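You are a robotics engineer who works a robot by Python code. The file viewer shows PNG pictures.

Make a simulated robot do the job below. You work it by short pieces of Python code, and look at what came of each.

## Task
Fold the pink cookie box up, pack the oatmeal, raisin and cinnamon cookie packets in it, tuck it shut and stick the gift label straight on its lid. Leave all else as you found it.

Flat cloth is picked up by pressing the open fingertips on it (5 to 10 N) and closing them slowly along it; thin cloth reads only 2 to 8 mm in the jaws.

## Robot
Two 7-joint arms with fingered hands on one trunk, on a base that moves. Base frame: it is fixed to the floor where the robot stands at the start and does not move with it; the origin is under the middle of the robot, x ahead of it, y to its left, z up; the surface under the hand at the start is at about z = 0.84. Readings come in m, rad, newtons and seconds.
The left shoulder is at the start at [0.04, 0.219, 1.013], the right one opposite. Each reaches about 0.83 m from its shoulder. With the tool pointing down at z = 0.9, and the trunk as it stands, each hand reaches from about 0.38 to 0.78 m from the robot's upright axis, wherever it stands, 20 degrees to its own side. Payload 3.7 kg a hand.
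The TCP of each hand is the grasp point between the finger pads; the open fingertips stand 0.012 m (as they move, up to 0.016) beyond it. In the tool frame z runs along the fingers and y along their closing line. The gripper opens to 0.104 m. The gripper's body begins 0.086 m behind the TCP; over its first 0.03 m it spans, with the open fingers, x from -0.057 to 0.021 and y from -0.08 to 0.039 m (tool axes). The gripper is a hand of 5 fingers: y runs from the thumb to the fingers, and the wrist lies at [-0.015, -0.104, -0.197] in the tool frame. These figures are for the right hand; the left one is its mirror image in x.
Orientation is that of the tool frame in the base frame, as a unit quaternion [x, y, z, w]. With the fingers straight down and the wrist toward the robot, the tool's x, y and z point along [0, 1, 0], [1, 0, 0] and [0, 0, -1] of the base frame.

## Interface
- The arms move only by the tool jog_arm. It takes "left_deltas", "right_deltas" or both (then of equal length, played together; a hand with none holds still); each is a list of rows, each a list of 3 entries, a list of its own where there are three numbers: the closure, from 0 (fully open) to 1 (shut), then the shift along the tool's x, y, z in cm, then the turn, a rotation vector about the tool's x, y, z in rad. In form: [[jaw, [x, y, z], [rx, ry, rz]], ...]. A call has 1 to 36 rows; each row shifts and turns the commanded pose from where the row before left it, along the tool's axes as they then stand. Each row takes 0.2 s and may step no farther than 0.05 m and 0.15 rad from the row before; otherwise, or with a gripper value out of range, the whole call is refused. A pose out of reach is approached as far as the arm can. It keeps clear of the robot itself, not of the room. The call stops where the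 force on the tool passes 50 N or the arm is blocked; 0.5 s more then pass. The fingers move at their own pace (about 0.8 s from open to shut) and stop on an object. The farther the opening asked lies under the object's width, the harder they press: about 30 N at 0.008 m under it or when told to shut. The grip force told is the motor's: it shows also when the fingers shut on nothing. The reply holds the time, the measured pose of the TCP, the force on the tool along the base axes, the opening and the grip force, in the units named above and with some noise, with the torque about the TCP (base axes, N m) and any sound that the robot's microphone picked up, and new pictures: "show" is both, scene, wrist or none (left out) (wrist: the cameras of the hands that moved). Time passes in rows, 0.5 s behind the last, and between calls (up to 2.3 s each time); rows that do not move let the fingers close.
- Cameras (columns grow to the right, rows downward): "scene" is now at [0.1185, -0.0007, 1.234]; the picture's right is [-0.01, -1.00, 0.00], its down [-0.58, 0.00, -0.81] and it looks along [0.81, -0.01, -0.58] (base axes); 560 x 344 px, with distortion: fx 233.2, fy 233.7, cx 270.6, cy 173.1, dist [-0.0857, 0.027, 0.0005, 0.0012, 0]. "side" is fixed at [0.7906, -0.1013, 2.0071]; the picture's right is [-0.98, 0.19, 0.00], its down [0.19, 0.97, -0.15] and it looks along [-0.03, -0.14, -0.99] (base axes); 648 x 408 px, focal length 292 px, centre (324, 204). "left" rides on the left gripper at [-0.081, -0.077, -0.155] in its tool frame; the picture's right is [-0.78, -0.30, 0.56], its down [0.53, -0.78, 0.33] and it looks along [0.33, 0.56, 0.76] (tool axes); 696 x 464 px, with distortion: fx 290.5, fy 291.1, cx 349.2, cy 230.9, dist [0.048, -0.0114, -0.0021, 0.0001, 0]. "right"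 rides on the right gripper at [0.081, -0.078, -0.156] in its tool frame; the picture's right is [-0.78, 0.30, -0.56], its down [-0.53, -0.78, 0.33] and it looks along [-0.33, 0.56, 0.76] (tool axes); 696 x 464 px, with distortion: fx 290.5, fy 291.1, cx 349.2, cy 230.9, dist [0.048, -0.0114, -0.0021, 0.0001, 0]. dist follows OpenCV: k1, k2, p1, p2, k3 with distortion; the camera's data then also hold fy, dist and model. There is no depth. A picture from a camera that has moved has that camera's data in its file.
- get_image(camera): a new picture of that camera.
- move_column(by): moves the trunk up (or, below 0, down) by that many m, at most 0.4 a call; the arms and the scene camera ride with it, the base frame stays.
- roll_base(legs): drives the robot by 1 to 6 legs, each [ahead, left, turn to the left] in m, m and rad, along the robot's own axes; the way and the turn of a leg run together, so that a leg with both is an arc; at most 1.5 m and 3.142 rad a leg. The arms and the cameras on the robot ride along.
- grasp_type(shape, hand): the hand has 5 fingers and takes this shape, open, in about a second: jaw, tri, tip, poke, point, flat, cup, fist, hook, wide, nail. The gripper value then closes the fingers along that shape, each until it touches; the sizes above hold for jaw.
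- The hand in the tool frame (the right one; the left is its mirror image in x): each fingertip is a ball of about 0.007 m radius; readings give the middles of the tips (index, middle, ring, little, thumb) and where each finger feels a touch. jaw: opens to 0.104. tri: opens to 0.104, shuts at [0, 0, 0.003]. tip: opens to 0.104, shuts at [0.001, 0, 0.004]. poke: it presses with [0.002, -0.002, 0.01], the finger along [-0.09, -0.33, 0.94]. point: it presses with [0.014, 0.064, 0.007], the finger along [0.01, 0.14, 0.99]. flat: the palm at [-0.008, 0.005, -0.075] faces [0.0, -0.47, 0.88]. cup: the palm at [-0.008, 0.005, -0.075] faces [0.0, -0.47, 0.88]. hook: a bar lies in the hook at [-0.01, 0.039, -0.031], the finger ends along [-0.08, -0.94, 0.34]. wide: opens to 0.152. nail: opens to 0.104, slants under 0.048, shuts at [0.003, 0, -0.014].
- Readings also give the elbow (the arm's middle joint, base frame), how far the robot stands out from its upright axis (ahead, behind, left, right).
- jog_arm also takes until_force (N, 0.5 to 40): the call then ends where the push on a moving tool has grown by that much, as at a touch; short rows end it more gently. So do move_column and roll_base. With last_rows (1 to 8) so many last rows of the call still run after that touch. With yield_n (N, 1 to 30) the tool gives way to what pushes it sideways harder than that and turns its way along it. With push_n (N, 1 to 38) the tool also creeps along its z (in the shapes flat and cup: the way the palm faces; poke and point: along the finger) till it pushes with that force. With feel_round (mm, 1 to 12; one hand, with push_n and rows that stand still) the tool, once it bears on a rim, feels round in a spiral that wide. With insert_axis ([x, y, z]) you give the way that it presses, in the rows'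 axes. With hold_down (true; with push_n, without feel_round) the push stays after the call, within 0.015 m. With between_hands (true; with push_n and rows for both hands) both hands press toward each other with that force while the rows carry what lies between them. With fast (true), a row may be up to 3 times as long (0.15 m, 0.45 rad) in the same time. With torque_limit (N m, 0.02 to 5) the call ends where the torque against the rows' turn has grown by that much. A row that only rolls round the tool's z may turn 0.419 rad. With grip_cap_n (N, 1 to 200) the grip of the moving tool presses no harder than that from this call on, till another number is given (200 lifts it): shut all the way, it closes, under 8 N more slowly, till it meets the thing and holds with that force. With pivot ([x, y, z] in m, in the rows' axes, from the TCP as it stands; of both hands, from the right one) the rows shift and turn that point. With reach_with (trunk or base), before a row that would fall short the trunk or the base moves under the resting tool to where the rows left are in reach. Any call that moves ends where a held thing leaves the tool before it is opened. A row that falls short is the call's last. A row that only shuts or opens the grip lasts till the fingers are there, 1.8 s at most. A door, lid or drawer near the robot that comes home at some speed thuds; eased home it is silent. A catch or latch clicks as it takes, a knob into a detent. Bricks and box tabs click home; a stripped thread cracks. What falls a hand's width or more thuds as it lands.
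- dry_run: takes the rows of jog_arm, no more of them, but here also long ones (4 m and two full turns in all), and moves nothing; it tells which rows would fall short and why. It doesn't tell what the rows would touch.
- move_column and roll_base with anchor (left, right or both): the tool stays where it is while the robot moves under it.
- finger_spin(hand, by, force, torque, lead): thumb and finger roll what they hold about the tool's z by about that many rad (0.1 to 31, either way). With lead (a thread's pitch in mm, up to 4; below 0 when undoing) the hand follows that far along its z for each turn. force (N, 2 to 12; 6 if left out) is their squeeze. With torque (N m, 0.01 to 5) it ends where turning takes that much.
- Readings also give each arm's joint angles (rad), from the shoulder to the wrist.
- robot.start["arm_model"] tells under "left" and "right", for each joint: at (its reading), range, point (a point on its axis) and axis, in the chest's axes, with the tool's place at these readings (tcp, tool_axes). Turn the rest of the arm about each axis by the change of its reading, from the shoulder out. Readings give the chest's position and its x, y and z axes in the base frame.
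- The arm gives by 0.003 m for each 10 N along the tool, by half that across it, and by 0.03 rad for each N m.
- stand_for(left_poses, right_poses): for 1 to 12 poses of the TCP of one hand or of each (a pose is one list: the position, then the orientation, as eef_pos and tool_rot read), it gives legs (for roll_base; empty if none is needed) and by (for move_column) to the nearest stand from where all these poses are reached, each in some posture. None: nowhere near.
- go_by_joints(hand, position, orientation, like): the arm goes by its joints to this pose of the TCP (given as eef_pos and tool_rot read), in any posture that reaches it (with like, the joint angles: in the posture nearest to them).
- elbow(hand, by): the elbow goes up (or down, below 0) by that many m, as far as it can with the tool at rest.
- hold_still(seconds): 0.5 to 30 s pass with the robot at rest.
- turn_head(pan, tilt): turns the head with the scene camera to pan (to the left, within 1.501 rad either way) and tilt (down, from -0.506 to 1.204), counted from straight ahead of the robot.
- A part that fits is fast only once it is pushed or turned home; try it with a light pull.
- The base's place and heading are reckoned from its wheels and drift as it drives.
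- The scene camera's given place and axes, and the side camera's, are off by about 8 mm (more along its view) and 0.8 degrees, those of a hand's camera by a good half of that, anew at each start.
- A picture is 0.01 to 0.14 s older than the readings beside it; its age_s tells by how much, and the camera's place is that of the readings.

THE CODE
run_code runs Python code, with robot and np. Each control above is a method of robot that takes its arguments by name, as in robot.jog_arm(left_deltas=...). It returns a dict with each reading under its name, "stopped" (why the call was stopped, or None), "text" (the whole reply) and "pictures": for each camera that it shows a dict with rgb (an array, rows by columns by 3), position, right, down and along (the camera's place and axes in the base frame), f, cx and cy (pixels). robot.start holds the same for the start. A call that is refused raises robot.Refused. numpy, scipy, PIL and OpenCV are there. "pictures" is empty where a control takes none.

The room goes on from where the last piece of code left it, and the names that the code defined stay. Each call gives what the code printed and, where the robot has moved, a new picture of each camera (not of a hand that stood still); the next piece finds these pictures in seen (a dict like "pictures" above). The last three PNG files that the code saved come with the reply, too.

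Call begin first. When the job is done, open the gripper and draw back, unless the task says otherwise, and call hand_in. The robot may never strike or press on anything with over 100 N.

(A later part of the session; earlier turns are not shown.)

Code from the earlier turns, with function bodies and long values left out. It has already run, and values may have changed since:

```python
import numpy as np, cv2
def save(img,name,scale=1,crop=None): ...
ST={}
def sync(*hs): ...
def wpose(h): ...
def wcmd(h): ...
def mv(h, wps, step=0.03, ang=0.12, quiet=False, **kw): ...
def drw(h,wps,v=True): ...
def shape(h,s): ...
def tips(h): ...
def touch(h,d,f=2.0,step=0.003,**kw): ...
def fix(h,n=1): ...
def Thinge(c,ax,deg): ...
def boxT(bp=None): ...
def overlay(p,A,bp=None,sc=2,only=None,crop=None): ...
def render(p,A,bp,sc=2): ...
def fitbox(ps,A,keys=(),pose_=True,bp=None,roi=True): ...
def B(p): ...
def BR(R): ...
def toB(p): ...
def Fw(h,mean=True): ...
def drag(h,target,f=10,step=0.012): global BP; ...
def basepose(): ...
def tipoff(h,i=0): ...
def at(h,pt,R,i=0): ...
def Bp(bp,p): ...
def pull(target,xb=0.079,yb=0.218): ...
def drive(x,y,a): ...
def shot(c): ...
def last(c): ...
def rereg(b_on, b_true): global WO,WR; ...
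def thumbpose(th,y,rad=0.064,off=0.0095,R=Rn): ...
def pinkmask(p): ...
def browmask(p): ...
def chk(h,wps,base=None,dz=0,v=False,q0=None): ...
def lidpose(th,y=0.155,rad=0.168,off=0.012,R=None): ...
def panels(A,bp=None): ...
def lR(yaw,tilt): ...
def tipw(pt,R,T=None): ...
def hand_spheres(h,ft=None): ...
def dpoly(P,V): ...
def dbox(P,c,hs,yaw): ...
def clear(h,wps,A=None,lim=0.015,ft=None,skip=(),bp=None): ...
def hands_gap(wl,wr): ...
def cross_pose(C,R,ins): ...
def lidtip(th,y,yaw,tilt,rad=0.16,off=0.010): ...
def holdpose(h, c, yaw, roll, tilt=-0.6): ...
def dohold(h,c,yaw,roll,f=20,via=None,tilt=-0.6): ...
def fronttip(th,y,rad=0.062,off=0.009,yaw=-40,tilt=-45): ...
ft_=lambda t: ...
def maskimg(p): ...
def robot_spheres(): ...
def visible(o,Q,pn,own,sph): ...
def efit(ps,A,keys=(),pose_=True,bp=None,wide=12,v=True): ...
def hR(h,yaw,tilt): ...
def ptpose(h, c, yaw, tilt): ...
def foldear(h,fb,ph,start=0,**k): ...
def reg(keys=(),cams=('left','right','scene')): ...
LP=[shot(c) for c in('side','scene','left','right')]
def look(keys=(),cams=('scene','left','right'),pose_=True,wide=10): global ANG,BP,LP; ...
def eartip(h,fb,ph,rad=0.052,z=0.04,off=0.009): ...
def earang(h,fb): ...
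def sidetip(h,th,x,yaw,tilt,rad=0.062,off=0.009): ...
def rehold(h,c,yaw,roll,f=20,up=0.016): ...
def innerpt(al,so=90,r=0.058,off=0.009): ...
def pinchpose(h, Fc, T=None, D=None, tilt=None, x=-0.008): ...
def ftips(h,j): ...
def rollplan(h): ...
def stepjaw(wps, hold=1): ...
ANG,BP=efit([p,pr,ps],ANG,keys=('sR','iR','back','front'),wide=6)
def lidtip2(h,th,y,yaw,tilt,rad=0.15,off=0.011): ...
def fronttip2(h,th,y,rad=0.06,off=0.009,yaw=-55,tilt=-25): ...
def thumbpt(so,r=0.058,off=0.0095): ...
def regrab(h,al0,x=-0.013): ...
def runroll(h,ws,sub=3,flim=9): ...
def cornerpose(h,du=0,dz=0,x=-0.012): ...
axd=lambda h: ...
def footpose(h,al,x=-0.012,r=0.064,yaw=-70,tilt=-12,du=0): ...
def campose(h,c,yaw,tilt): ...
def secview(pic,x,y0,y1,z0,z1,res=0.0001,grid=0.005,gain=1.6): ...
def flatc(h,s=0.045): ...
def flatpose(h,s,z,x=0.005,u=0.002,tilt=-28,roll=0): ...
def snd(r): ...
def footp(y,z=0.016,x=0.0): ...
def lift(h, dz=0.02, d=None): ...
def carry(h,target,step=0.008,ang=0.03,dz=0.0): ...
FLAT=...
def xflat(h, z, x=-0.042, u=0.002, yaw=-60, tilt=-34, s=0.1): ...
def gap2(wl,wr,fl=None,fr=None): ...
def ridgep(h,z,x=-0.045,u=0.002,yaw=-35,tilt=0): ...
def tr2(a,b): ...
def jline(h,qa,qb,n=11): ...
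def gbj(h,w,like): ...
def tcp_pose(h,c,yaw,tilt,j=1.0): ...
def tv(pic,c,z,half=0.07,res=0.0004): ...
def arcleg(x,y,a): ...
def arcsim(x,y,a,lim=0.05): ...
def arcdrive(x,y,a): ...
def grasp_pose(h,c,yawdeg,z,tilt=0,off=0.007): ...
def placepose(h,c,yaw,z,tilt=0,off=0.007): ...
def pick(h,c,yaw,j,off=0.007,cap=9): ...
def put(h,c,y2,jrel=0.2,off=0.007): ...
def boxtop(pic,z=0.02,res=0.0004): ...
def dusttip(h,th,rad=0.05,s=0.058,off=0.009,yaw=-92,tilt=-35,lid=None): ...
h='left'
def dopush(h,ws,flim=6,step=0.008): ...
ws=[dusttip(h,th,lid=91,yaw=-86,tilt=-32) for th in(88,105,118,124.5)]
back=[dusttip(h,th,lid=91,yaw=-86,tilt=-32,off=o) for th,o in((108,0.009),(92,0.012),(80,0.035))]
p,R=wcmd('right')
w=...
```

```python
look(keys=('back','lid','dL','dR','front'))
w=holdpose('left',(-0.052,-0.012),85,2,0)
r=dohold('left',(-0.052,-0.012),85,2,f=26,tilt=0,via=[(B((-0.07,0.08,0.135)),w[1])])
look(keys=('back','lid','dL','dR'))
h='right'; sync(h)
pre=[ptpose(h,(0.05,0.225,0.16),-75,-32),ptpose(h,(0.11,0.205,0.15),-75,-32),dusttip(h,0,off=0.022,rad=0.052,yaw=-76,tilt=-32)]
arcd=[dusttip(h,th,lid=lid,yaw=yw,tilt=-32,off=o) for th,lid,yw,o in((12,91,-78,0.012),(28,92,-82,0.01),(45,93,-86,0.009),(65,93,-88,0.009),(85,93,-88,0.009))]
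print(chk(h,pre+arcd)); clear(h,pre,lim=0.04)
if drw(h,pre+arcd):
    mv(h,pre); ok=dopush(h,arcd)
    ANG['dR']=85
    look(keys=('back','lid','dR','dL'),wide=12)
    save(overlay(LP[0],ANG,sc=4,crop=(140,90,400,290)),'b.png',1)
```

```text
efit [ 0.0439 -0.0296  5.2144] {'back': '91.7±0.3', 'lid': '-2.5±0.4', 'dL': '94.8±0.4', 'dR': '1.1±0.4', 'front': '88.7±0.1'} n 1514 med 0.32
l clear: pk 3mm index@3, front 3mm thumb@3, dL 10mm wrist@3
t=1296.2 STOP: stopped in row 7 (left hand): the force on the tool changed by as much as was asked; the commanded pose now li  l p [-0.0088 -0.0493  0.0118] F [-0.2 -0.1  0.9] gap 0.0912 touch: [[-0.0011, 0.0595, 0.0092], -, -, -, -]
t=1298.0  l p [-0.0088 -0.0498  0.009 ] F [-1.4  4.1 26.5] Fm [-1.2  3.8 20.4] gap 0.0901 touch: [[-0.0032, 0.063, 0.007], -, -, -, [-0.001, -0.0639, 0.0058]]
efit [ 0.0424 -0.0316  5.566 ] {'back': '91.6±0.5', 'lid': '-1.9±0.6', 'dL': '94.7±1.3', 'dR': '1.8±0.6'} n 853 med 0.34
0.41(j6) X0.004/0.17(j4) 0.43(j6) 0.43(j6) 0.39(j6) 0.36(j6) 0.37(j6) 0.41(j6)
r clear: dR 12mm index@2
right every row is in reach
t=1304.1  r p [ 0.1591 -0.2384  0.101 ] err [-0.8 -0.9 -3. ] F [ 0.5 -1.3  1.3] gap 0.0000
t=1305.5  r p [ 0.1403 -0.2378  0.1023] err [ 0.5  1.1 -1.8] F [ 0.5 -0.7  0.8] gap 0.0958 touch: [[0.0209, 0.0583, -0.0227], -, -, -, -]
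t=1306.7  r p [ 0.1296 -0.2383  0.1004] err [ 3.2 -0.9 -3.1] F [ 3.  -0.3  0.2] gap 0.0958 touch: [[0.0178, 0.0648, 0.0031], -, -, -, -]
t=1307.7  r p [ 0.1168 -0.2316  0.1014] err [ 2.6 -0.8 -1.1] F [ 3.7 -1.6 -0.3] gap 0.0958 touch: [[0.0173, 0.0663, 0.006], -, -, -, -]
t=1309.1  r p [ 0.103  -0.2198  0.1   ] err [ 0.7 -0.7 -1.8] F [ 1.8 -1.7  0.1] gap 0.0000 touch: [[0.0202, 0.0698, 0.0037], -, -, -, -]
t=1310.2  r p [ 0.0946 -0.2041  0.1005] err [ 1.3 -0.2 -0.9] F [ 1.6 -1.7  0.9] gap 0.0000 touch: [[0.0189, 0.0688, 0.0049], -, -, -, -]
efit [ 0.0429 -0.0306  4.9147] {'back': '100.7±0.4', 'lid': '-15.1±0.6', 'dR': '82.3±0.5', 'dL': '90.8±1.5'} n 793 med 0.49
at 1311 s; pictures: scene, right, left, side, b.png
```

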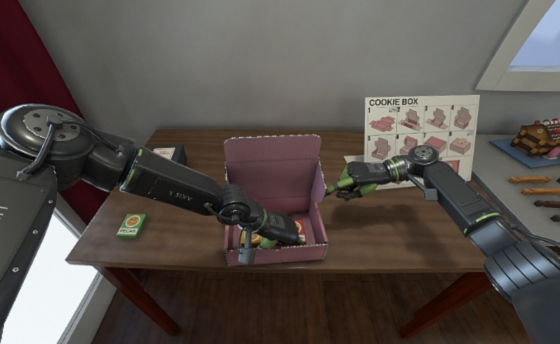

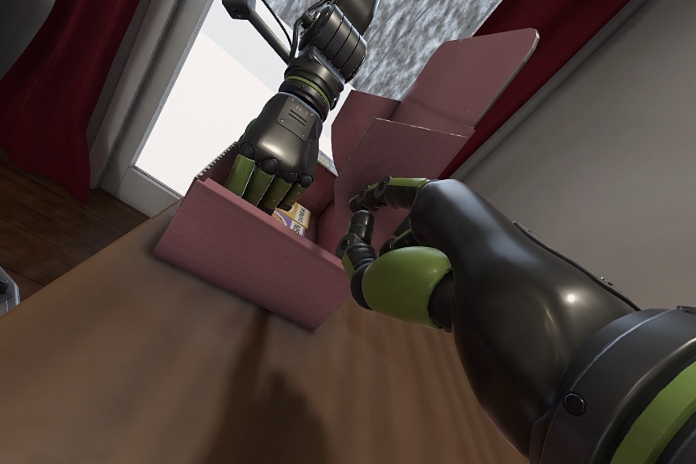

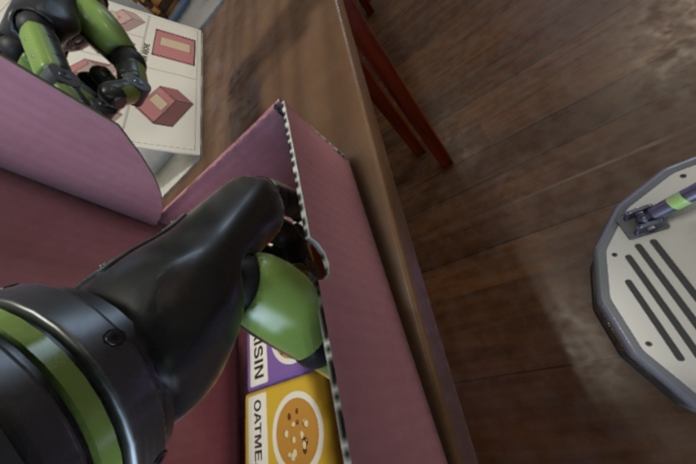

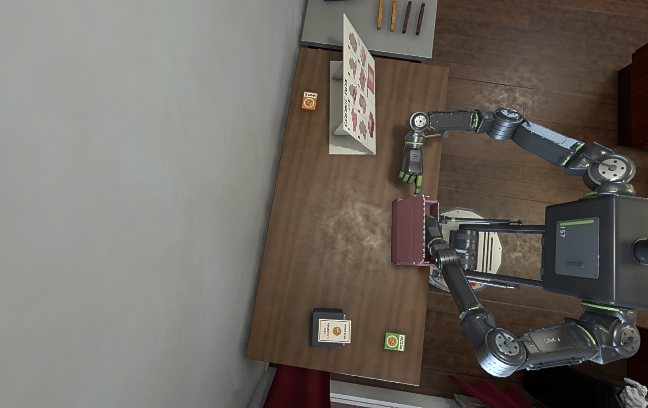

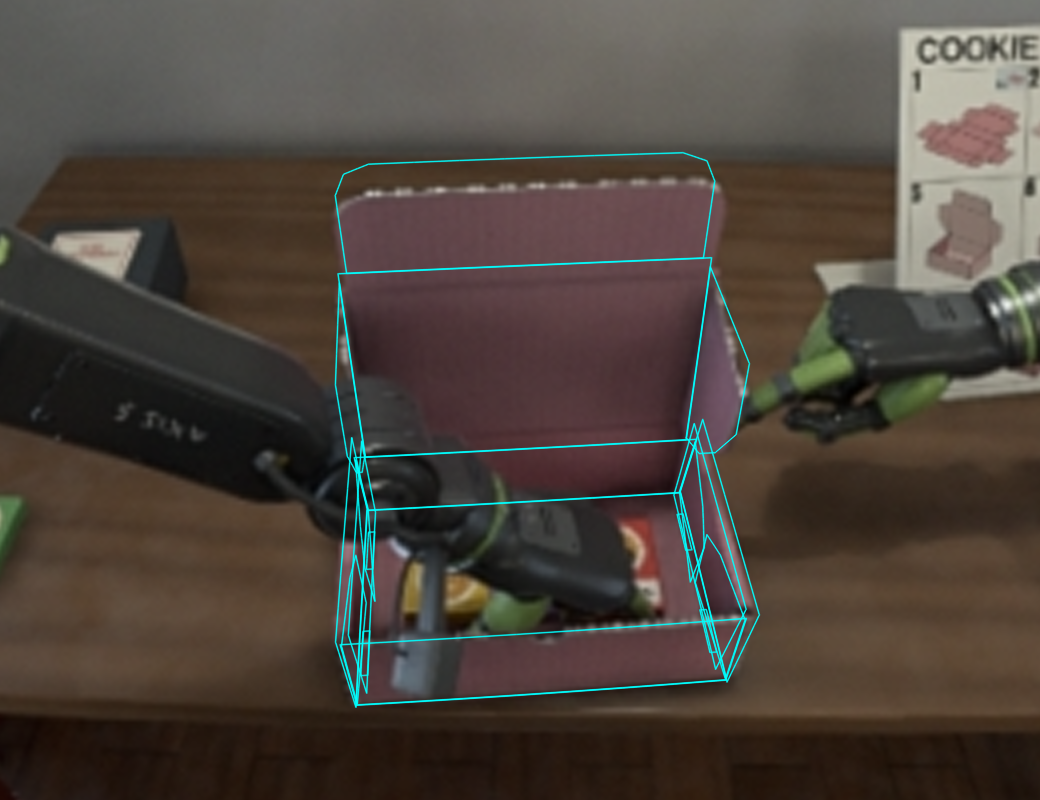

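```python
ANG['back']=91.3; ANG['lid']=6; ANG['dR']=86; ANG['dL']=95
look(keys=('lid','dR'),wide=8)
lt=ANG['back']+ANG['lid']
ws=[dusttip(h,th,lid=lid,yaw=-86,tilt=-32) for th,lid in((100,lt-1),(111,lt-2.5),(120,lt-4))]
clear(h,ws,skip=('dR',),lim=0.02); print([gap2(wpose('left'),w) for w in ws]); ok=dopush(h,ws,flim=7)
ANG['dR']=118; ANG['lid']-=4; look(keys=('lid','dR'),wide=10)
save(overlay(LP[0],ANG,sc=4,crop=(140,90,400,290)),'b.png',1)
```

```text
efit [ 0.0415 -0.0313  5.4254] {'lid': '3.0±0.1', 'dR': '82.1±0.5'} n 872 med 0.40
r clear: ok
['62mm palm/index', '55mm palm/index', '52mm palm/index']
t=1315.3  r p [ 0.0871 -0.1907  0.0988] err [-0.1  0.7 -2.2] F [ 0.8 -2.4  0.2] gap 0.0000 touch: [[0.0093, 0.0689, 0.0049], -, -, -, -]
t=1316.4  r p [ 0.0892 -0.181   0.1015] err [ 0.4  0.6 -1. ] F [-0.3 -1.3 -0.7] gap 0.0000 touch: [[0.0106, 0.0694, 0.0049], -, -, -, -]
t=1317.5  r p [ 0.0923 -0.1737  0.1038] err [ 0.7 -0.1 -0. ] F [ 0.2 -2.1 -0.3] gap 0.0957 touch: [[0.011, 0.0695, 0.0051], -, -, -, -]
efit [ 0.0428 -0.0309  5.1492] {'lid': '-0.9±0.1', 'dR': '118.8±0.3'} n 898 med 0.42
at 1318 s; pictures: scene, right, side, b.png
```

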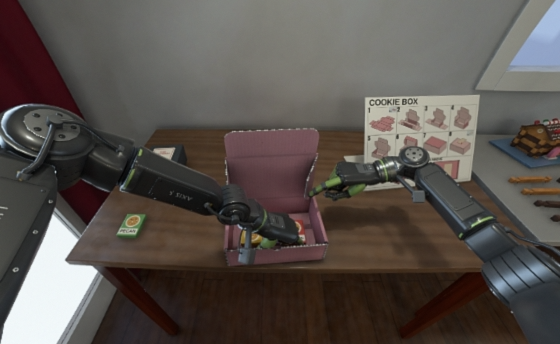

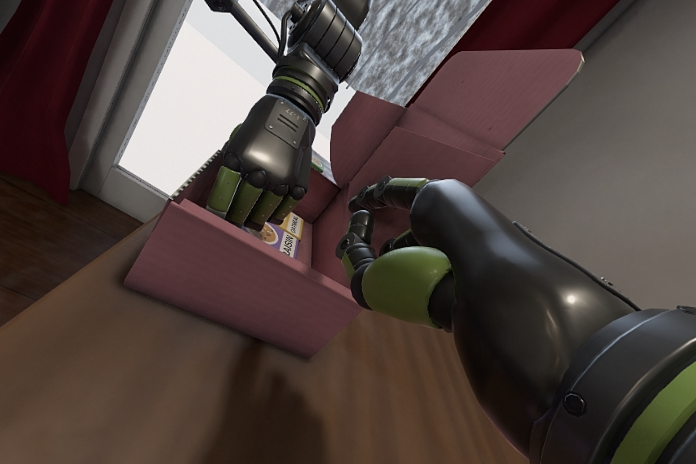

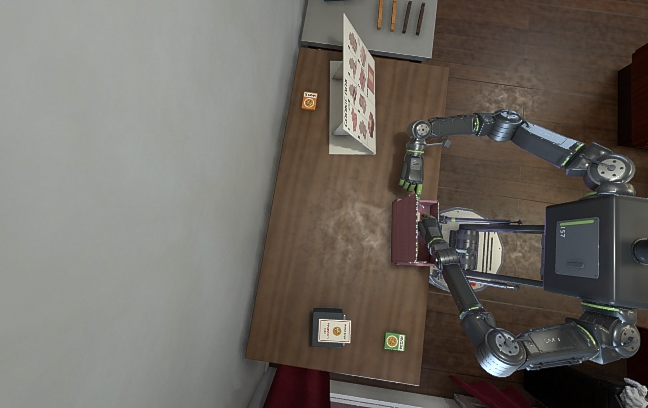

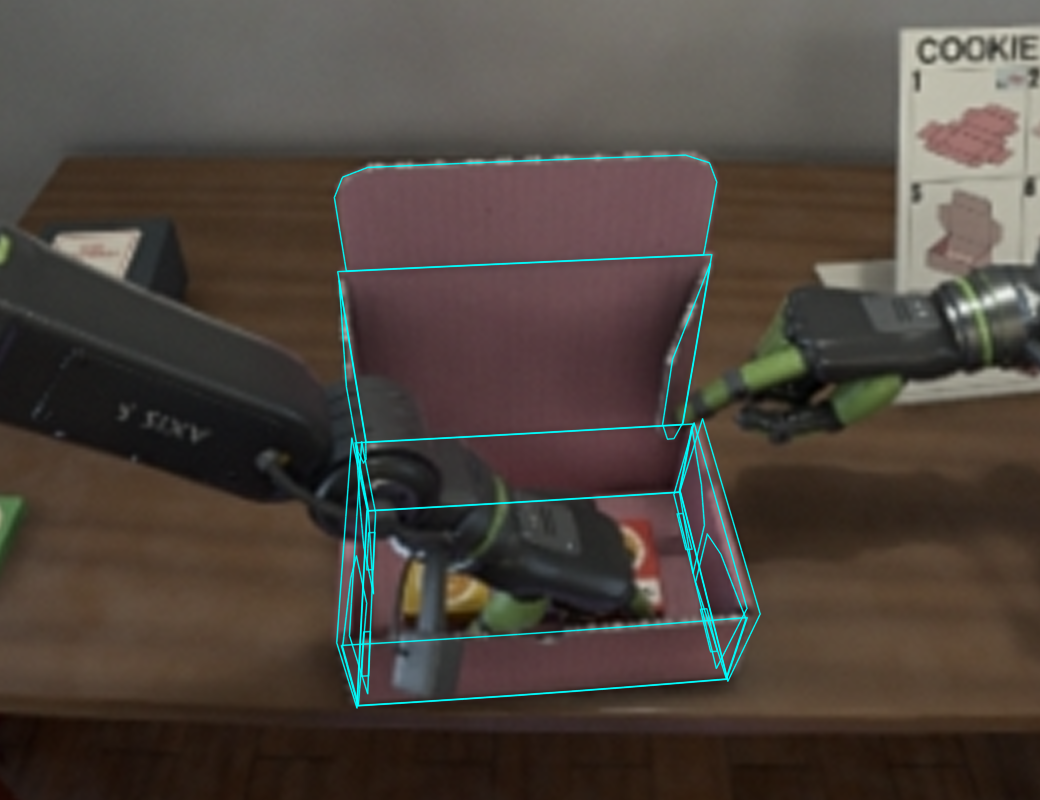

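```python
ok=dopush(h,[dusttip(h,123.5,lid=90.3,yaw=-86,tilt=-32)],flim=7)
back=[dusttip(h,th,lid=90.5,yaw=-86,tilt=-32,off=o) for th,o in((108,0.009),(92,0.012),(80,0.04))]
mv(h,back,step=0.006)
ANG['dR']=92; look(keys=('lid','dR','dL','tuck'),wide=8)
save(overlay(LP[0],ANG,sc=5,crop=(200,110,360,280)),'b.png',1)
```

```text
t=1321.2  r p [ 0.0938 -0.171   0.1028] err [ 0.7 -0.6 -1.1] F [-0.8 -0.6  0.5] gap 0.0957 touch: [[0.0115, 0.0703, 0.0046], -, -, -, -]
t=1324.3  r p [ 0.1049 -0.2382  0.1015] err [ 1.6 -0.2 -2.2] F [-0.2  0.2  0.5] gap 0.0000
efit [ 0.042  -0.0307  5.2684] {'lid': '-2.9±0.2', 'dR': '89.4±0.4', 'dL': '95.4±1.1', 'tuck': '3.4±0.5'} n 954 med 0.38
at 1325 s; pictures: scene, right, side, b.png
```

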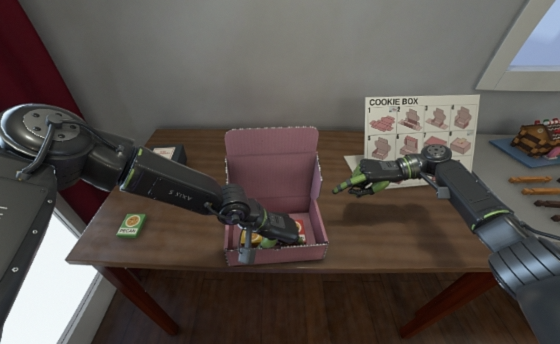

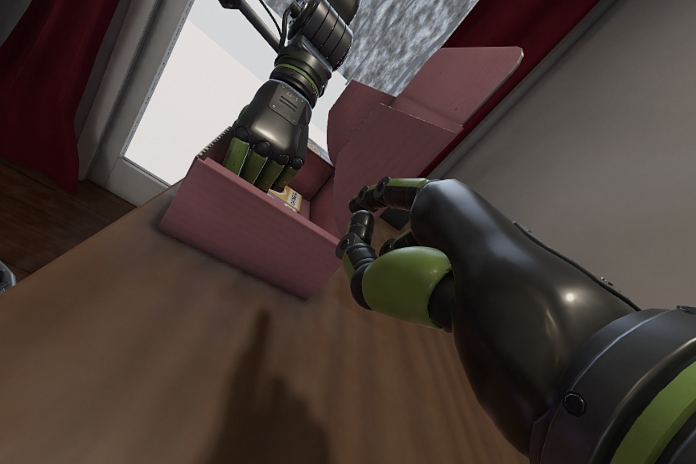

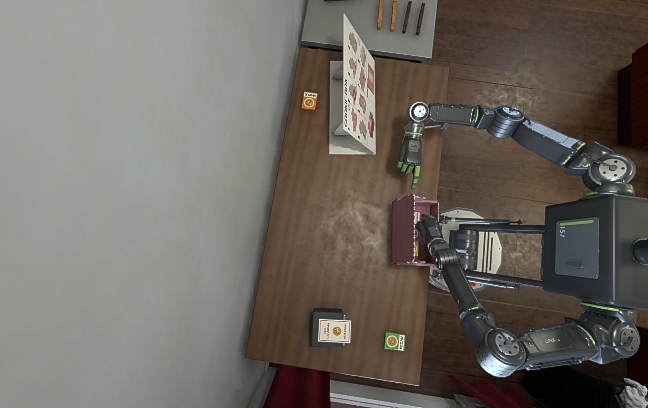

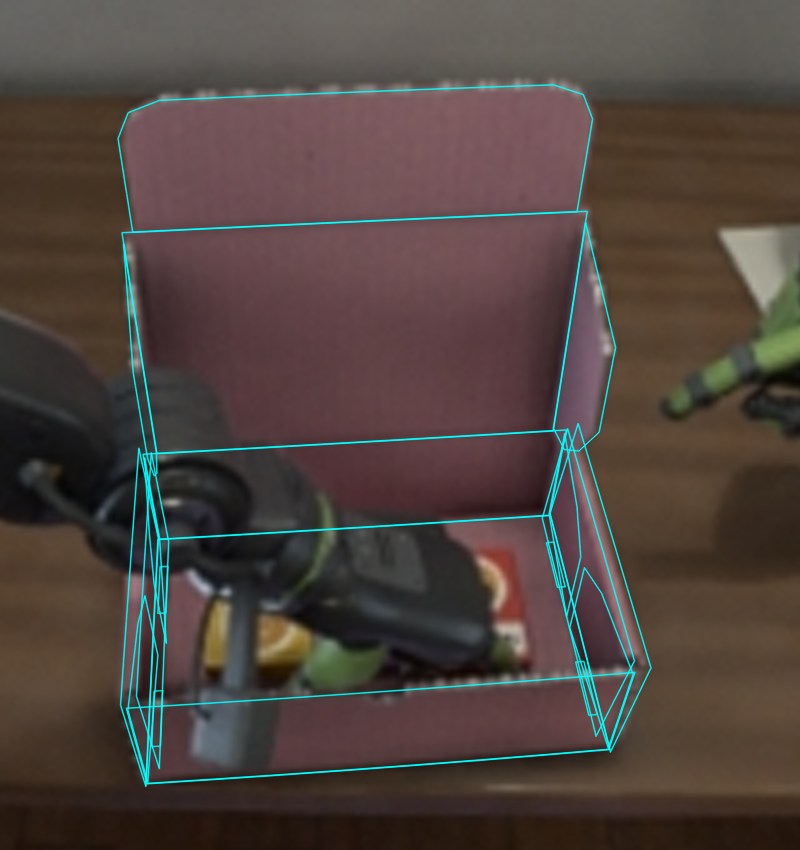

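```python
h='right'
def linkpt(lam,th,r=0.071,off=0.0):
    a=np.radians(ANG['back']); H=np.array([0.0765+0.0775*np.cos(a),0.0775*np.sin(a)+0.0005]); l=np.radians(lam); t=np.radians(lam+th)
    return H+0.1485*np.array([np.cos(l),np.sin(l)])+r*np.array([np.cos(t),np.sin(t)])+off*np.array([np.sin(t),-np.cos(t)])
def flatat(h,x,y,z,yaw=-40,tilt=-34,s=0.078,l=0.02,roll=0):
    sg=1 if h=='left' else -1
    R=BR(hR(h,yaw,tilt)); c=np.array([l*sg,0.005+0.88*s,-0.075+0.47*s])
    return (B((x,y,z))-R@c,R)
SEQ=[(88.4,3),(93,5),(89,20),(85,40),(82,60),(80,80),(79,96)]
wt=[flatat(h,linkpt(*a)[0],-0.05,linkpt(*a)[1]+0.005) for a in SEQ]
up=[(np.array([0.06,-0.27,0.18]),hR(h,-70,-32)),flatat(h,0.03,-0.16,0.33),flatat(h,0.077,-0.05,0.335)]
print(chk(h,up+wt,v=True)); print([gap2(wpose('left'),w,None,FLAT['right']) for w in up+wt]); clear(h,up[:2],lim=0.03); clear(h,up[1:],ft=FLAT['right'],lim=0.03)
for a,w in zip(SEQ,wt):
    A=dict(ANG); A['lid']=a[0]-ANG['back']; A['tuck']=a[1]; clear('left',[wpose('left')],A,lim=0.02,skip=('table','base','pk','front','iR','sR','eFR'))
drw(h,up+wt)
```

```text
[ 0.59  0.86 -0.24  1.57  1.95 -1.28 -0.99] elbow [-0.27 -0.49  0.19] wrist [ 0.01 -0.46  0.29]
[ 0.61  1.02 -0.35  2.13  1.38 -0.84 -0.04] elbow [-0.28 -0.52  0.22] wrist [-0.08 -0.35  0.36]
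[ 0.92  0.7  -0.69  2.05  0.98 -0.93  0.26] elbow [-0.19 -0.44  0.21] wrist [-0.05 -0.24  0.37]
[ 0.86  0.73 -0.74  2.05  0.94 -0.84  0.26] elbow [-0.2  -0.45  0.2 ] wrist [-0.05 -0.24  0.33]
[ 0.85  0.78 -0.75  2.12  0.91 -0.84  0.33] elbow [-0.21 -0.46  0.21] wrist [-0.07 -0.24  0.33]
[ 0.85  0.79 -0.77  2.13  0.89 -0.82  0.35] elbow [-0.21 -0.47  0.21] wrist [-0.07 -0.24  0.33]
[ 0.82  0.81 -0.78  2.16  0.86 -0.8   0.37] elbow [-0.22 -0.47  0.21] wrist [-0.08 -0.24  0.32]
[ 0.78  0.83 -0.79  2.18  0.82 -0.76  0.39] elbow [-0.23 -0.47  0.2 ] wrist [-0.08 -0.24  0.31]
[ 0.72  0.84 -0.8   2.19  0.77 -0.72  0.39] elbow [-0.24 -0.48  0.2 ] wrist [-0.09 -0.24  0.29]
[ 0.67  0.84 -0.81  2.18  0.73 -0.68  0.38] elbow [-0.25 -0.48  0.19] wrist [-0.09 -0.24  0.27]
0.72(j6) 0.38(j4) 0.47(j4) 0.47(j4) 0.39(j4) 0.38(j4) 0.35(j4) 0.33(j4) 0.33(j4) 0.34(j4)
['179mm palm/index', '185mm wrist/thumb', '115mm wrist/thumb', '94mm wrist/thumb', '85mm wrist/thumb', '83mm wrist/thumb', '75mm wrist/thumb', '65mm wrist/thumb', '54mm wrist/thumb', '45mm wrist/thumb']
r clear: ok
r clear: tuck 23mm index@1
l clear: dL 11mm wrist@0
l clear: dL 2mm wrist@0
l clear: dL 10mm wrist@0
l clear: dL 18mm wrist@0
l clear: ok
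l clear: ok
l clear: ok
right every row is in reach
at 1327 s; pictures: scene, side
```

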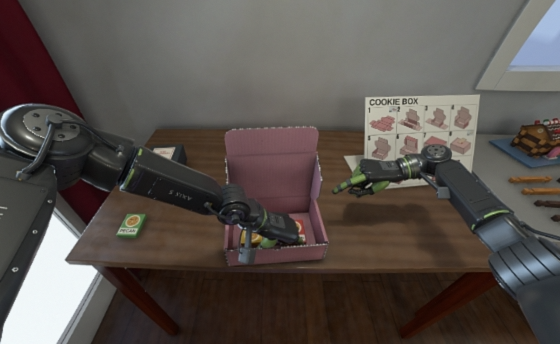

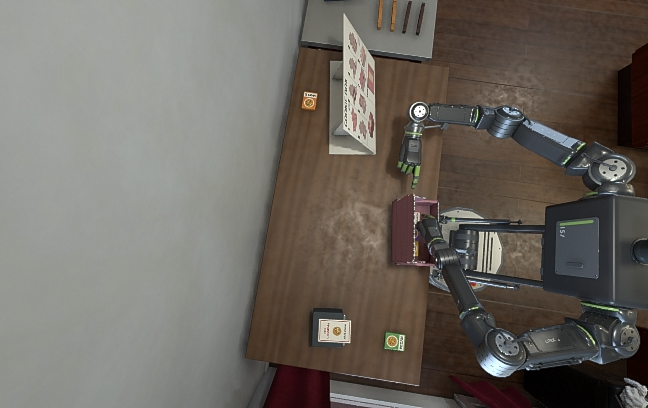

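```python
sync(h); u1=flatat(h,0.01,-0.2,0.335)
mv(h,[up[0],u1]); shape(h,'flat')
mv(h,[up[2],up[2]+(None,3)]); fix(h)
look(keys=('lid','tuck'),wide=6)
x0=linkpt(ANG['back']+ANG['lid'],ANG['tuck']); print(x0)
mv(h,[flatat(h,x0[0],-0.05,0.315)+(None,3)])
r=touch(h,(0,0,-0.025),f=3,step=0.002)
def fc(h,s=0.078,l=0.02):
    sg=1 if h=='left' else -1; p,R=wpose(h); return toB(p+R@np.array([l*sg,0.005+0.88*s,-0.075+0.47*s]))
print(fc(h),[toB(t) for t in tips(h)])
```

```text
t=1332.1  r p [ 0.0262 -0.2424  0.2635] err [-2.   0.6  1.5] F [-0.5 -0.2  0.1] gap 0.0000
t=1335.8  r p [ 0.0819 -0.0861  0.2613] err [ 0.7  1.4 -0.7] F [-0.6 -0.1  0.4] Fm [0.3 0.2 0.1] gap 0.0962
efit [ 0.043  -0.0304  5.2904] {'lid': '-3.2±0.2', 'tuck': '3.2±0.8'} n 729 med 0.23
[0.0779 0.2974]
t=1339.4  r p [ 0.0817 -0.0885  0.2434] err [-1.3 -1.3  1.4] F [-1.   0.4 -0.3] gap 0.0962
t=1342.4 STOP: stopped in row 12 (right hand): the force on the tool changed by as much as was asked; the commanded pose now   r p [ 0.0814 -0.0882  0.2282] F [ 0.  -0.6  3. ] gap 0.0000 touch: [[0.012, 0.0936, -0.0216], -, -, -, -]
[ 0.0756 -0.0514  0.3016] [array([ 0.0749, -0.0102,  0.3049]), array([ 0.0978, -0.0192,  0.3042]), array([ 0.1052, -0.0428,  0.304 ]), array([ 0.1002, -0.0761,  0.3006]), array([ 0.0217, -0.0186,  0.2986])]
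at 1343 s; pictures: scene, right, side
```

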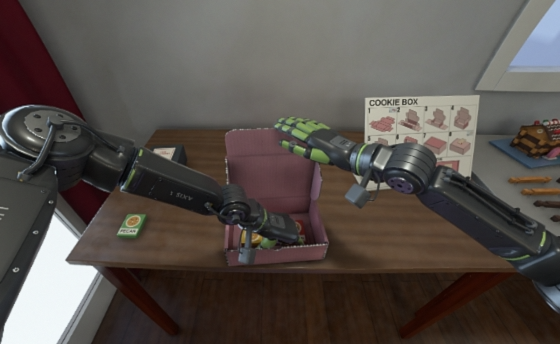

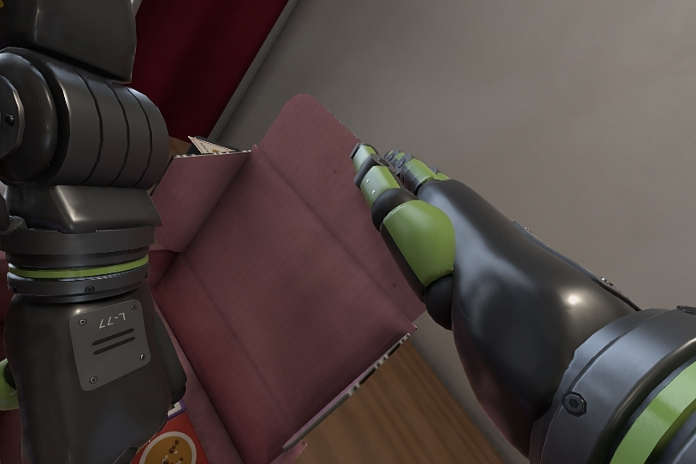

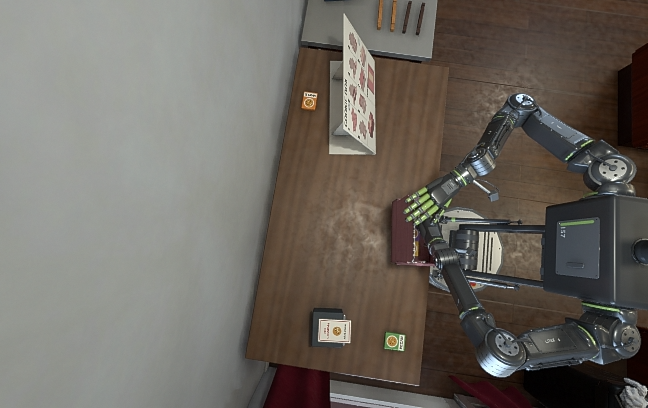

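```python
DX=0.008
mv(h,[flatat(h,0.077,-0.05,0.308)+(None,2),flatat(h,0.078+DX,-0.05,0.308)+(None,3)])
r=touch(h,(0,0,-0.016),f=3,step=0.002); c0=fc(h); print(c0)
DZ=c0[2]-0.2974-0.001
def tuckgo(lam,th,extra=0.0,n=3):
    T=linkpt(lam,th); w=flatat(h,T[0]+DX,-0.05,T[1]+DZ-extra)
    r=mv(h,[w+(None,n),w+(None,1)]); print('   ',lam,th,fc(h),snd(r)); return r
tuckgo(90,4,0.001); tuckgo(93,5,0.002,4)
ANG['lid']=1; ANG['tuck']=5; look(keys=('lid','tuck'),wide=8)
```

```text
t=1346.0  r p [ 0.0914 -0.0869  0.2335] err [ 0.2 -0.5 -1.5] F [-0.1  0.4  1.2] gap 0.0959 touch: [[0.0119, 0.0905, -0.0174], -, -, -, -]
t=1347.7 STOP: stopped in row 5 (right hand): the force on the tool changed by as much as was asked; the commanded pose now l  r p [ 0.0926 -0.0859  0.2297] F [-0.   0.3  2.9] gap 0.0000 touch: [[0.0121, 0.0936, -0.0211], -, -, -, -]
[ 0.0877 -0.0498  0.3026]
t=1349.2  r p [ 0.0827 -0.0867  0.2287] err [-0.3  0.5  1.2] F [1.1 0.6 2.4] gap 0.0000 touch: [[0.0119, 0.0939, -0.023], -, -, -, -]
    90 4 [ 0.0779 -0.0494  0.3015] []
t=1350.8  r p [ 0.069  -0.089   0.2286] err [-1.3 -0.7  2.8] F [-0.4 -1.4  4. ] gap 0.0000 touch: [[0.0118, 0.0918, -0.0228], -, -, -, -]
    93 5 [ 0.0633 -0.0507  0.3018] []
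efit [ 0.0421 -0.0301  5.1674] {'lid': '0.2±0.2', 'tuck': '3.8±0.7'} n 728 med 0.41
at 1352 s; pictures: scene, right, side
```

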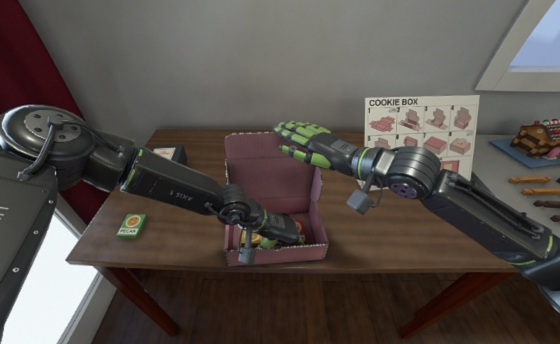

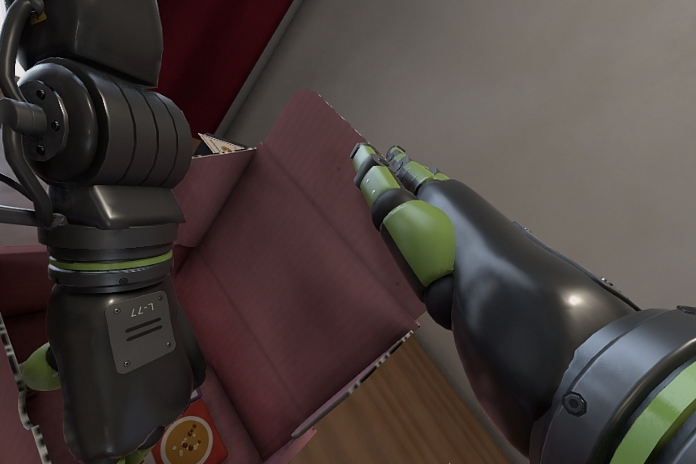

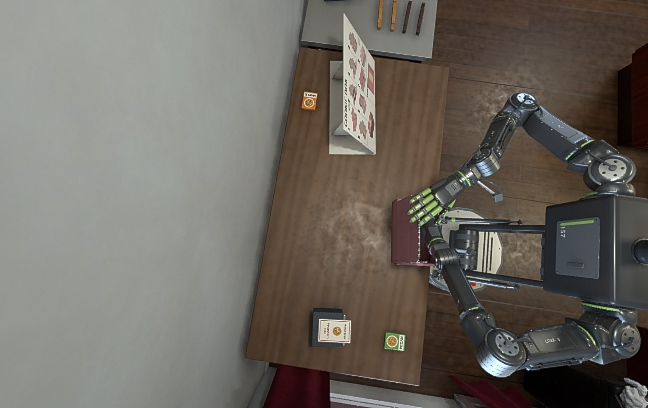

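```python
p,R=wcmd(h)
for i,(dx,dz) in enumerate(((-0.001,-0.004),(-0.002,-0.008),(-0.004,-0.012),(-0.007,-0.017))):
    r=mv(h,[(p+BR(np.eye(3))@[dx,0,dz],R,None,2),(p+BR(np.eye(3))@[dx,0,dz],R,None,1)]); print('  ',fc(h),snd(r))
    if np.linalg.norm(Fw(h))>24 or r['stopped']: break
pr=shot('right'); save(pr['rgb'],'a.png',1.5)
```

```text
t=1354.7  r p [ 0.0679 -0.0892  0.2272] err [-1.4 -0.8  5.4] F [-0.4  0.1  8.1] gap 0.0000 touch: [[0.0104, 0.0949, -0.0235], -, -, [-0.051, 0.0519, -0.0511], -]
   [ 0.0627 -0.051   0.3007] []
t=1355.9  r p [ 0.0677 -0.0874  0.2239] err [-0.6  1.   6.1] 1.1deg F [ 0.1 -0.3 10.5] gap 0.0000 touch: [[0.0123, 0.0958, -0.0243], -, -, [-0.0514, 0.0526, -0.0517], -]
   [ 0.0622 -0.0498  0.2977] []
t=1357.2  r p [ 0.0637 -0.0868  0.2238] err [-2.6  1.8 10. ] 1.8deg F [-0.7  0.3 14.9] gap 0.0000 touch: [[0.0103, 0.0943, -0.0222], -, -, [-0.0509, 0.0517, -0.0525], -]
   [ 0.0574 -0.049   0.2981] []
t=1358.4  r p [ 0.0607 -0.0876  0.2234] err [-2.7  1.4 14.6] 2.7deg F [-1.2  0.4 19.6] gap 0.0000 touch: [[0.0118, 0.0944, -0.022], -, -, [-0.0518, 0.0516, -0.0525], -]
   [ 0.0532 -0.0497  0.2983] []
at 1359 s; pictures: scene, right, side, a.png
```

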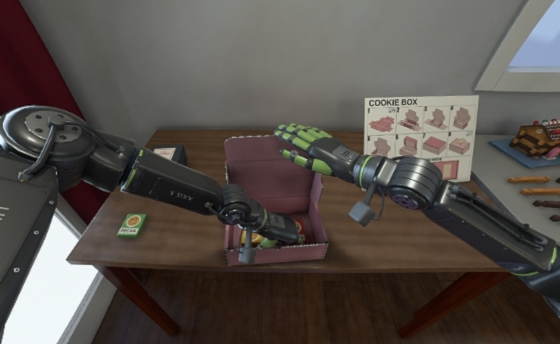

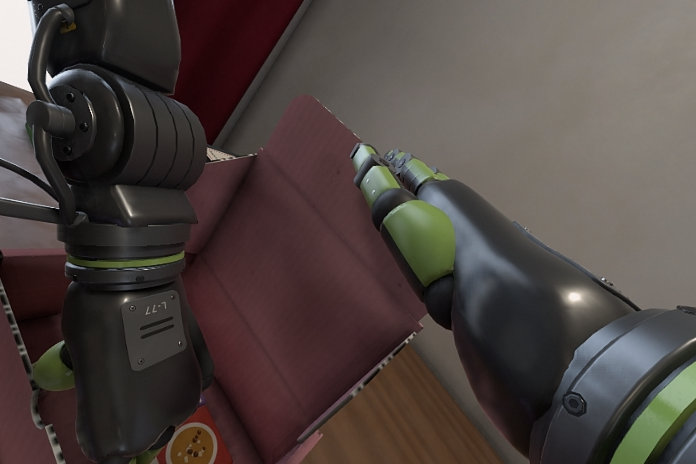

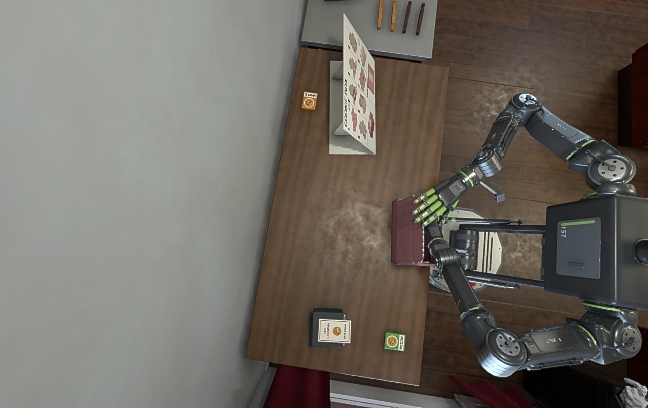

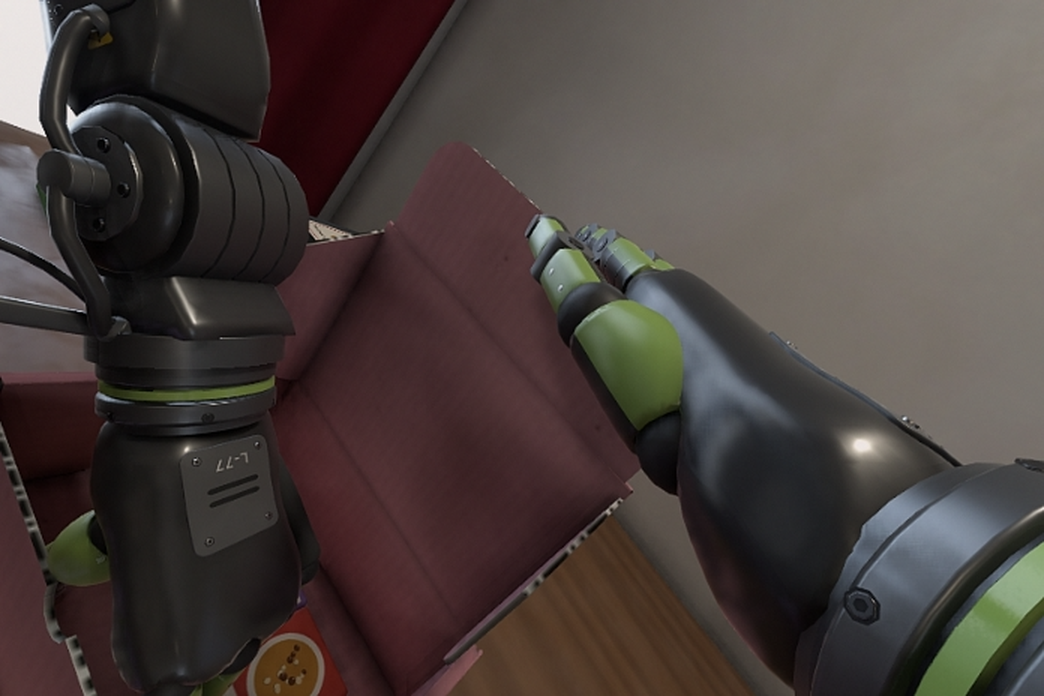

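```python
ANG['lid']=3; look(keys=('lid','tuck'),wide=6)
p,R=wcmd(h)
for dx in(-0.005,-0.010,-0.015):
    r=mv(h,[(p+BR(np.eye(3))@[dx,0,0],R,None,2),(p+BR(np.eye(3))@[dx,0,0],R,None,1)]); print('  ',fc(h),snd(r),Fw('left'))
    if Fw(h)[2]<13 or r['stopped']: break
pr=shot('right'); save(pr['rgb'],'a.png',1.5)
```

```text
efit [ 0.0424 -0.0301  5.2214] {'lid': '4.2±0.2', 'tuck': '0.8±0.7'} n 725 med 0.38
t=1363.6  r p [ 0.054  -0.0879  0.2225] err [-4.4  1.5 13.7] 3.0deg F [-2.5 -0.4 20.8] gap 0.0000 touch: [[0.0113, 0.0951, -0.0219], -, -, [-0.0511, 0.0527, -0.0517], -]
   [ 0.0461 -0.0501  0.2976] [] [ 1.9885  2.4952 27.4   ]
t=1364.5  r p [ 0.0482 -0.0895  0.222 ] err [-5.2  0.4 13.2] 3.0deg F [-2.8 -0.  19. ] gap 0.0000 touch: [[0.0119, 0.0938, -0.0213], -, -, [-0.0511, 0.0516, -0.052], -]
   [ 0.0402 -0.0511  0.297 ] [] [ 2.432   2.4383 26.6   ]
t=1365.7  r p [ 0.0435 -0.0879  0.2227] err [-4.9  2.4 13.9] 2.9deg F [-2.2  0.1 19.5] gap 0.0960 touch: [[0.0116, 0.0943, -0.021], -, -, -, -]
   [ 0.0359 -0.0491  0.2976] [] [ 2.1908  1.6126 26.7   ]
at 1366 s; pictures: scene, right, side, a.png
```

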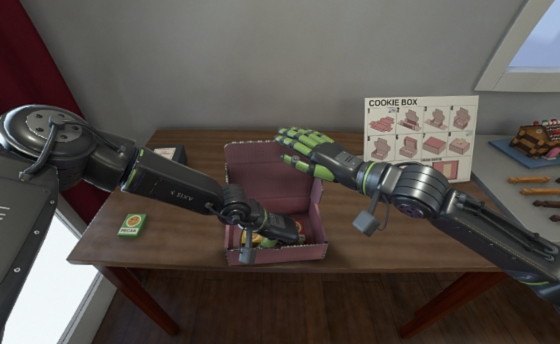

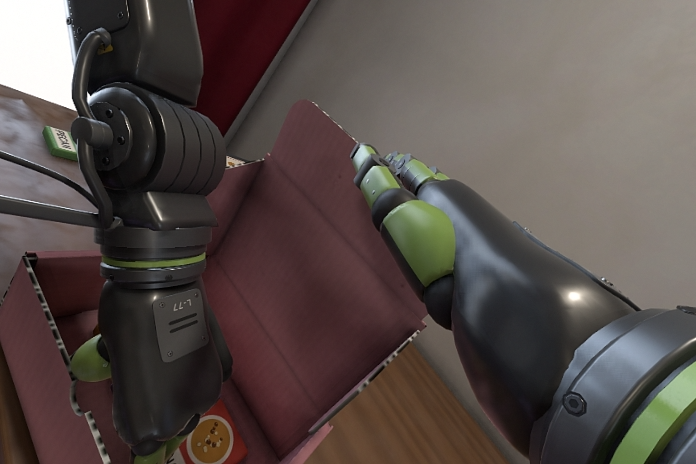

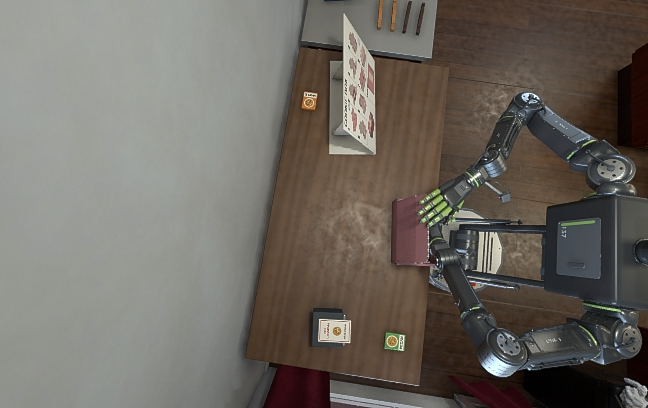

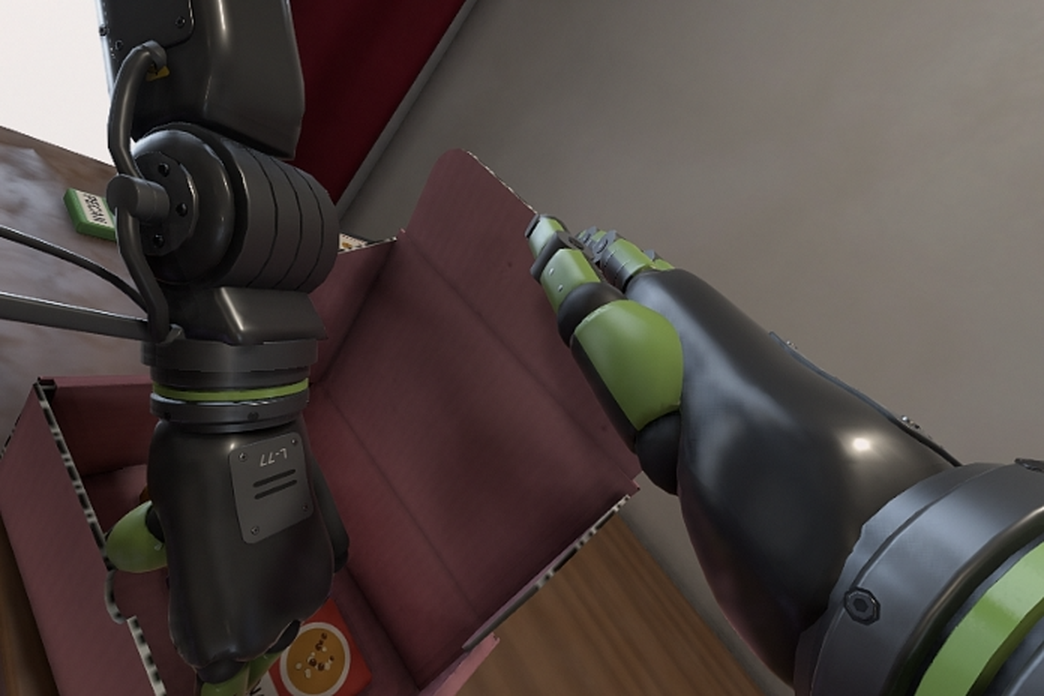

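```python
p,R=wcmd('right'); d=BR(np.eye(3))@[0.02,0,0.004]
r=mv('right',[(p+d,R,None,5),(p+d,R,None,1)]); print(fc('right'))
ANG['lid']=3; ANG['tuck']=1; look(keys=('lid','tuck','dL'),wide=8)
h='left'
def tippose(h,c,yaw,tilt,i=0):
    c=np.array(c,float)*([1,1,1] if h=='left' else [1,-1,1]); R=BR(hR(h,yaw,tilt)); return (B(c)-R@np.array(ST[h+'_fingertips'][i]),R)
p,R=wpose('left')
xl=linkpt(ANG['back']+ANG['lid'],0,r=-0.018); print(xl)
wl=[(p+[0,0,0.02],R),(p+[-0.003,0.0,0.075],R),(p+[-0.03,0.03,0.105],R),tippose(h,(-0.06,0.07,0.16),-55,-25),tippose(h,(-0.02,0.05,0.2),-25,-45),tippose(h,(xl[0]-0.018,0.045,xl[1]),-20,-48),tippose(h,(xl[0]+0.012,0.045,xl[1]),-20,-48)]
print(chk(h,wl)); print([gap2(w,wpose('right')) for w in wl]); 
for w in wl: clear(h,[w],lim=0.015,skip=('base','table'))
```

```text
t=1369.4  r p [ 0.0664 -0.0875  0.2251] err [-1.9  1.  12.3] 2.7deg F [-1.6  1.7 17.5] gap 0.0960 touch: [[0.0113, 0.0937, -0.0207], -, -, -, -]
[ 0.059  -0.0506  0.2999]
efit [ 0.042  -0.0298  5.2551] {'lid': '1.1±0.2', 'tuck': '5.0±0.7', 'dL': '100.9±1.5'} n 717 med 0.37
[0.0693 0.2084]
0.07(j3) 0.06(j3) 0.03(j3) 0.09(j4) X0.003/0.03(j4) 0.24(j4) 0.33(j4)
['82mm wrist/thumb', '60mm wrist/thumb', '72mm palm/thumb', '143mm index/thumb', '97mm index/thumb', '74mm index/thumb', '72mm index/index']
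l clear: pk 5mm index@0, front 7mm thumb@0, dL 11mm wrist@0
l clear: front 12mm thumb@0
l clear: ok
l clear: ok
l clear: ok
l clear: lid 10mm index@0, dL 7mm ring@0
l clear: lid -9mm index@0, tuck -3mm index@0, dL -7mm ring@0
at 1370 s; pictures: scene, right, side
```

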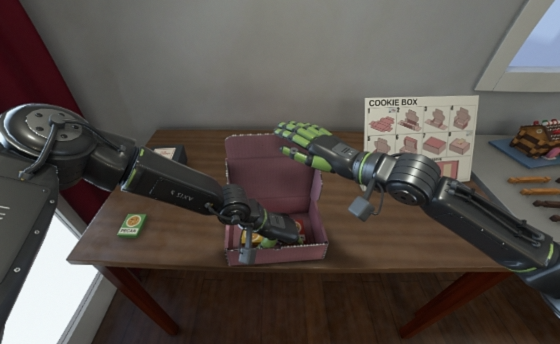

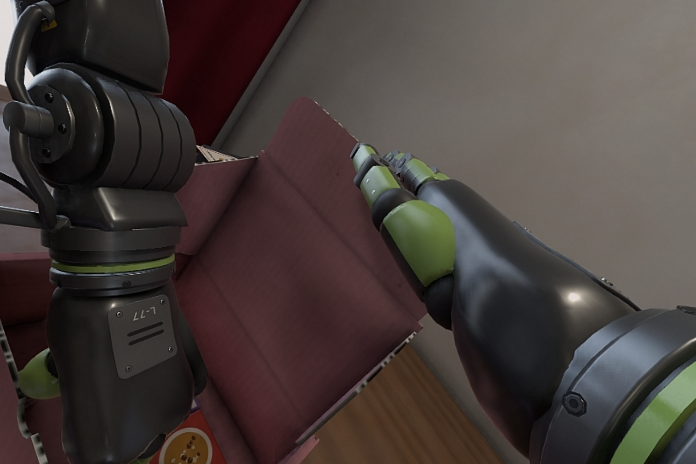

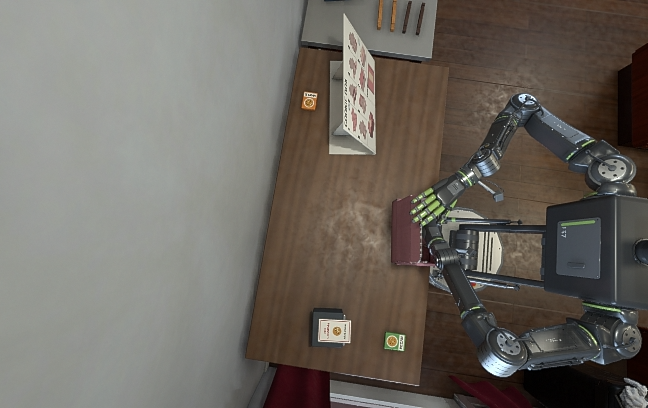

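```python
print(ST['left_joint angles'])
p,R=wpose('left')
for yy,yw,tl in((0.01,-30,-45),(0.0,-40,-42),(0.02,-30,-52)):
    wl=[(p+[0,0,0.02],R),(p+[-0.003,0.0,0.075],R),tippose(h,(-0.055,-0.02,0.12),-70,-15),tippose(h,(-0.03,yy,0.17),-45,-35),tippose(h,(xl[0]-0.018,yy,xl[1]),yw,tl),tippose(h,(xl[0]+0.012,yy,xl[1]),yw,tl)]
    print(yy,yw,tl,chk(h,wl)); print([gap2(w,wpose('right')) for w in wl]); clear(h,wl[1:],lim=0.025,skip=('base','table')); drw(h,wl)
```

```text
[1.751, 0.286, -2.323, 1.714, -1.403, 0.204, 3.002]
0.01 -30 -45 0.07(j3) 0.06(j3) 0.36(j3) 0.12(j4) 0.28(j4) 0.38(j4)
['82mm wrist/thumb', '60mm wrist/thumb', '96mm palm/thumb', '96mm index/thumb', '52mm index/thumb', '53mm index/index']
l clear: front 12mm thumb@0, lid -8mm index@4, tuck -5mm index@4, dL 7mm little@4
left every row is in reach
0.0 -40 -42 0.07(j3) 0.06(j3) 0.36(j3) 0.13(j4) 0.33(j4) 0.44(j4)
['82mm wrist/thumb', '60mm wrist/thumb', '96mm palm/thumb', '92mm index/thumb', '48mm index/thumb', '48mm index/index']
l clear: front 12mm thumb@0, lid -7mm index@4, tuck -7mm index@4, dL 10mm little@4
left every row is in reach
0.02 -30 -52 0.07(j3) 0.06(j3) 0.36(j3) 0.11(j4) 0.31(j4) 0.41(j4)
['82mm wrist/thumb', '60mm wrist/thumb', '96mm palm/thumb', '101mm index/thumb', '63mm index/thumb', '63mm index/index']
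l clear: front 12mm thumb@0, lid -9mm index@4, tuck -3mm index@4, dL -4mm little@4
left every row is in reach
at 1373 s; pictures: scene, right, side
```

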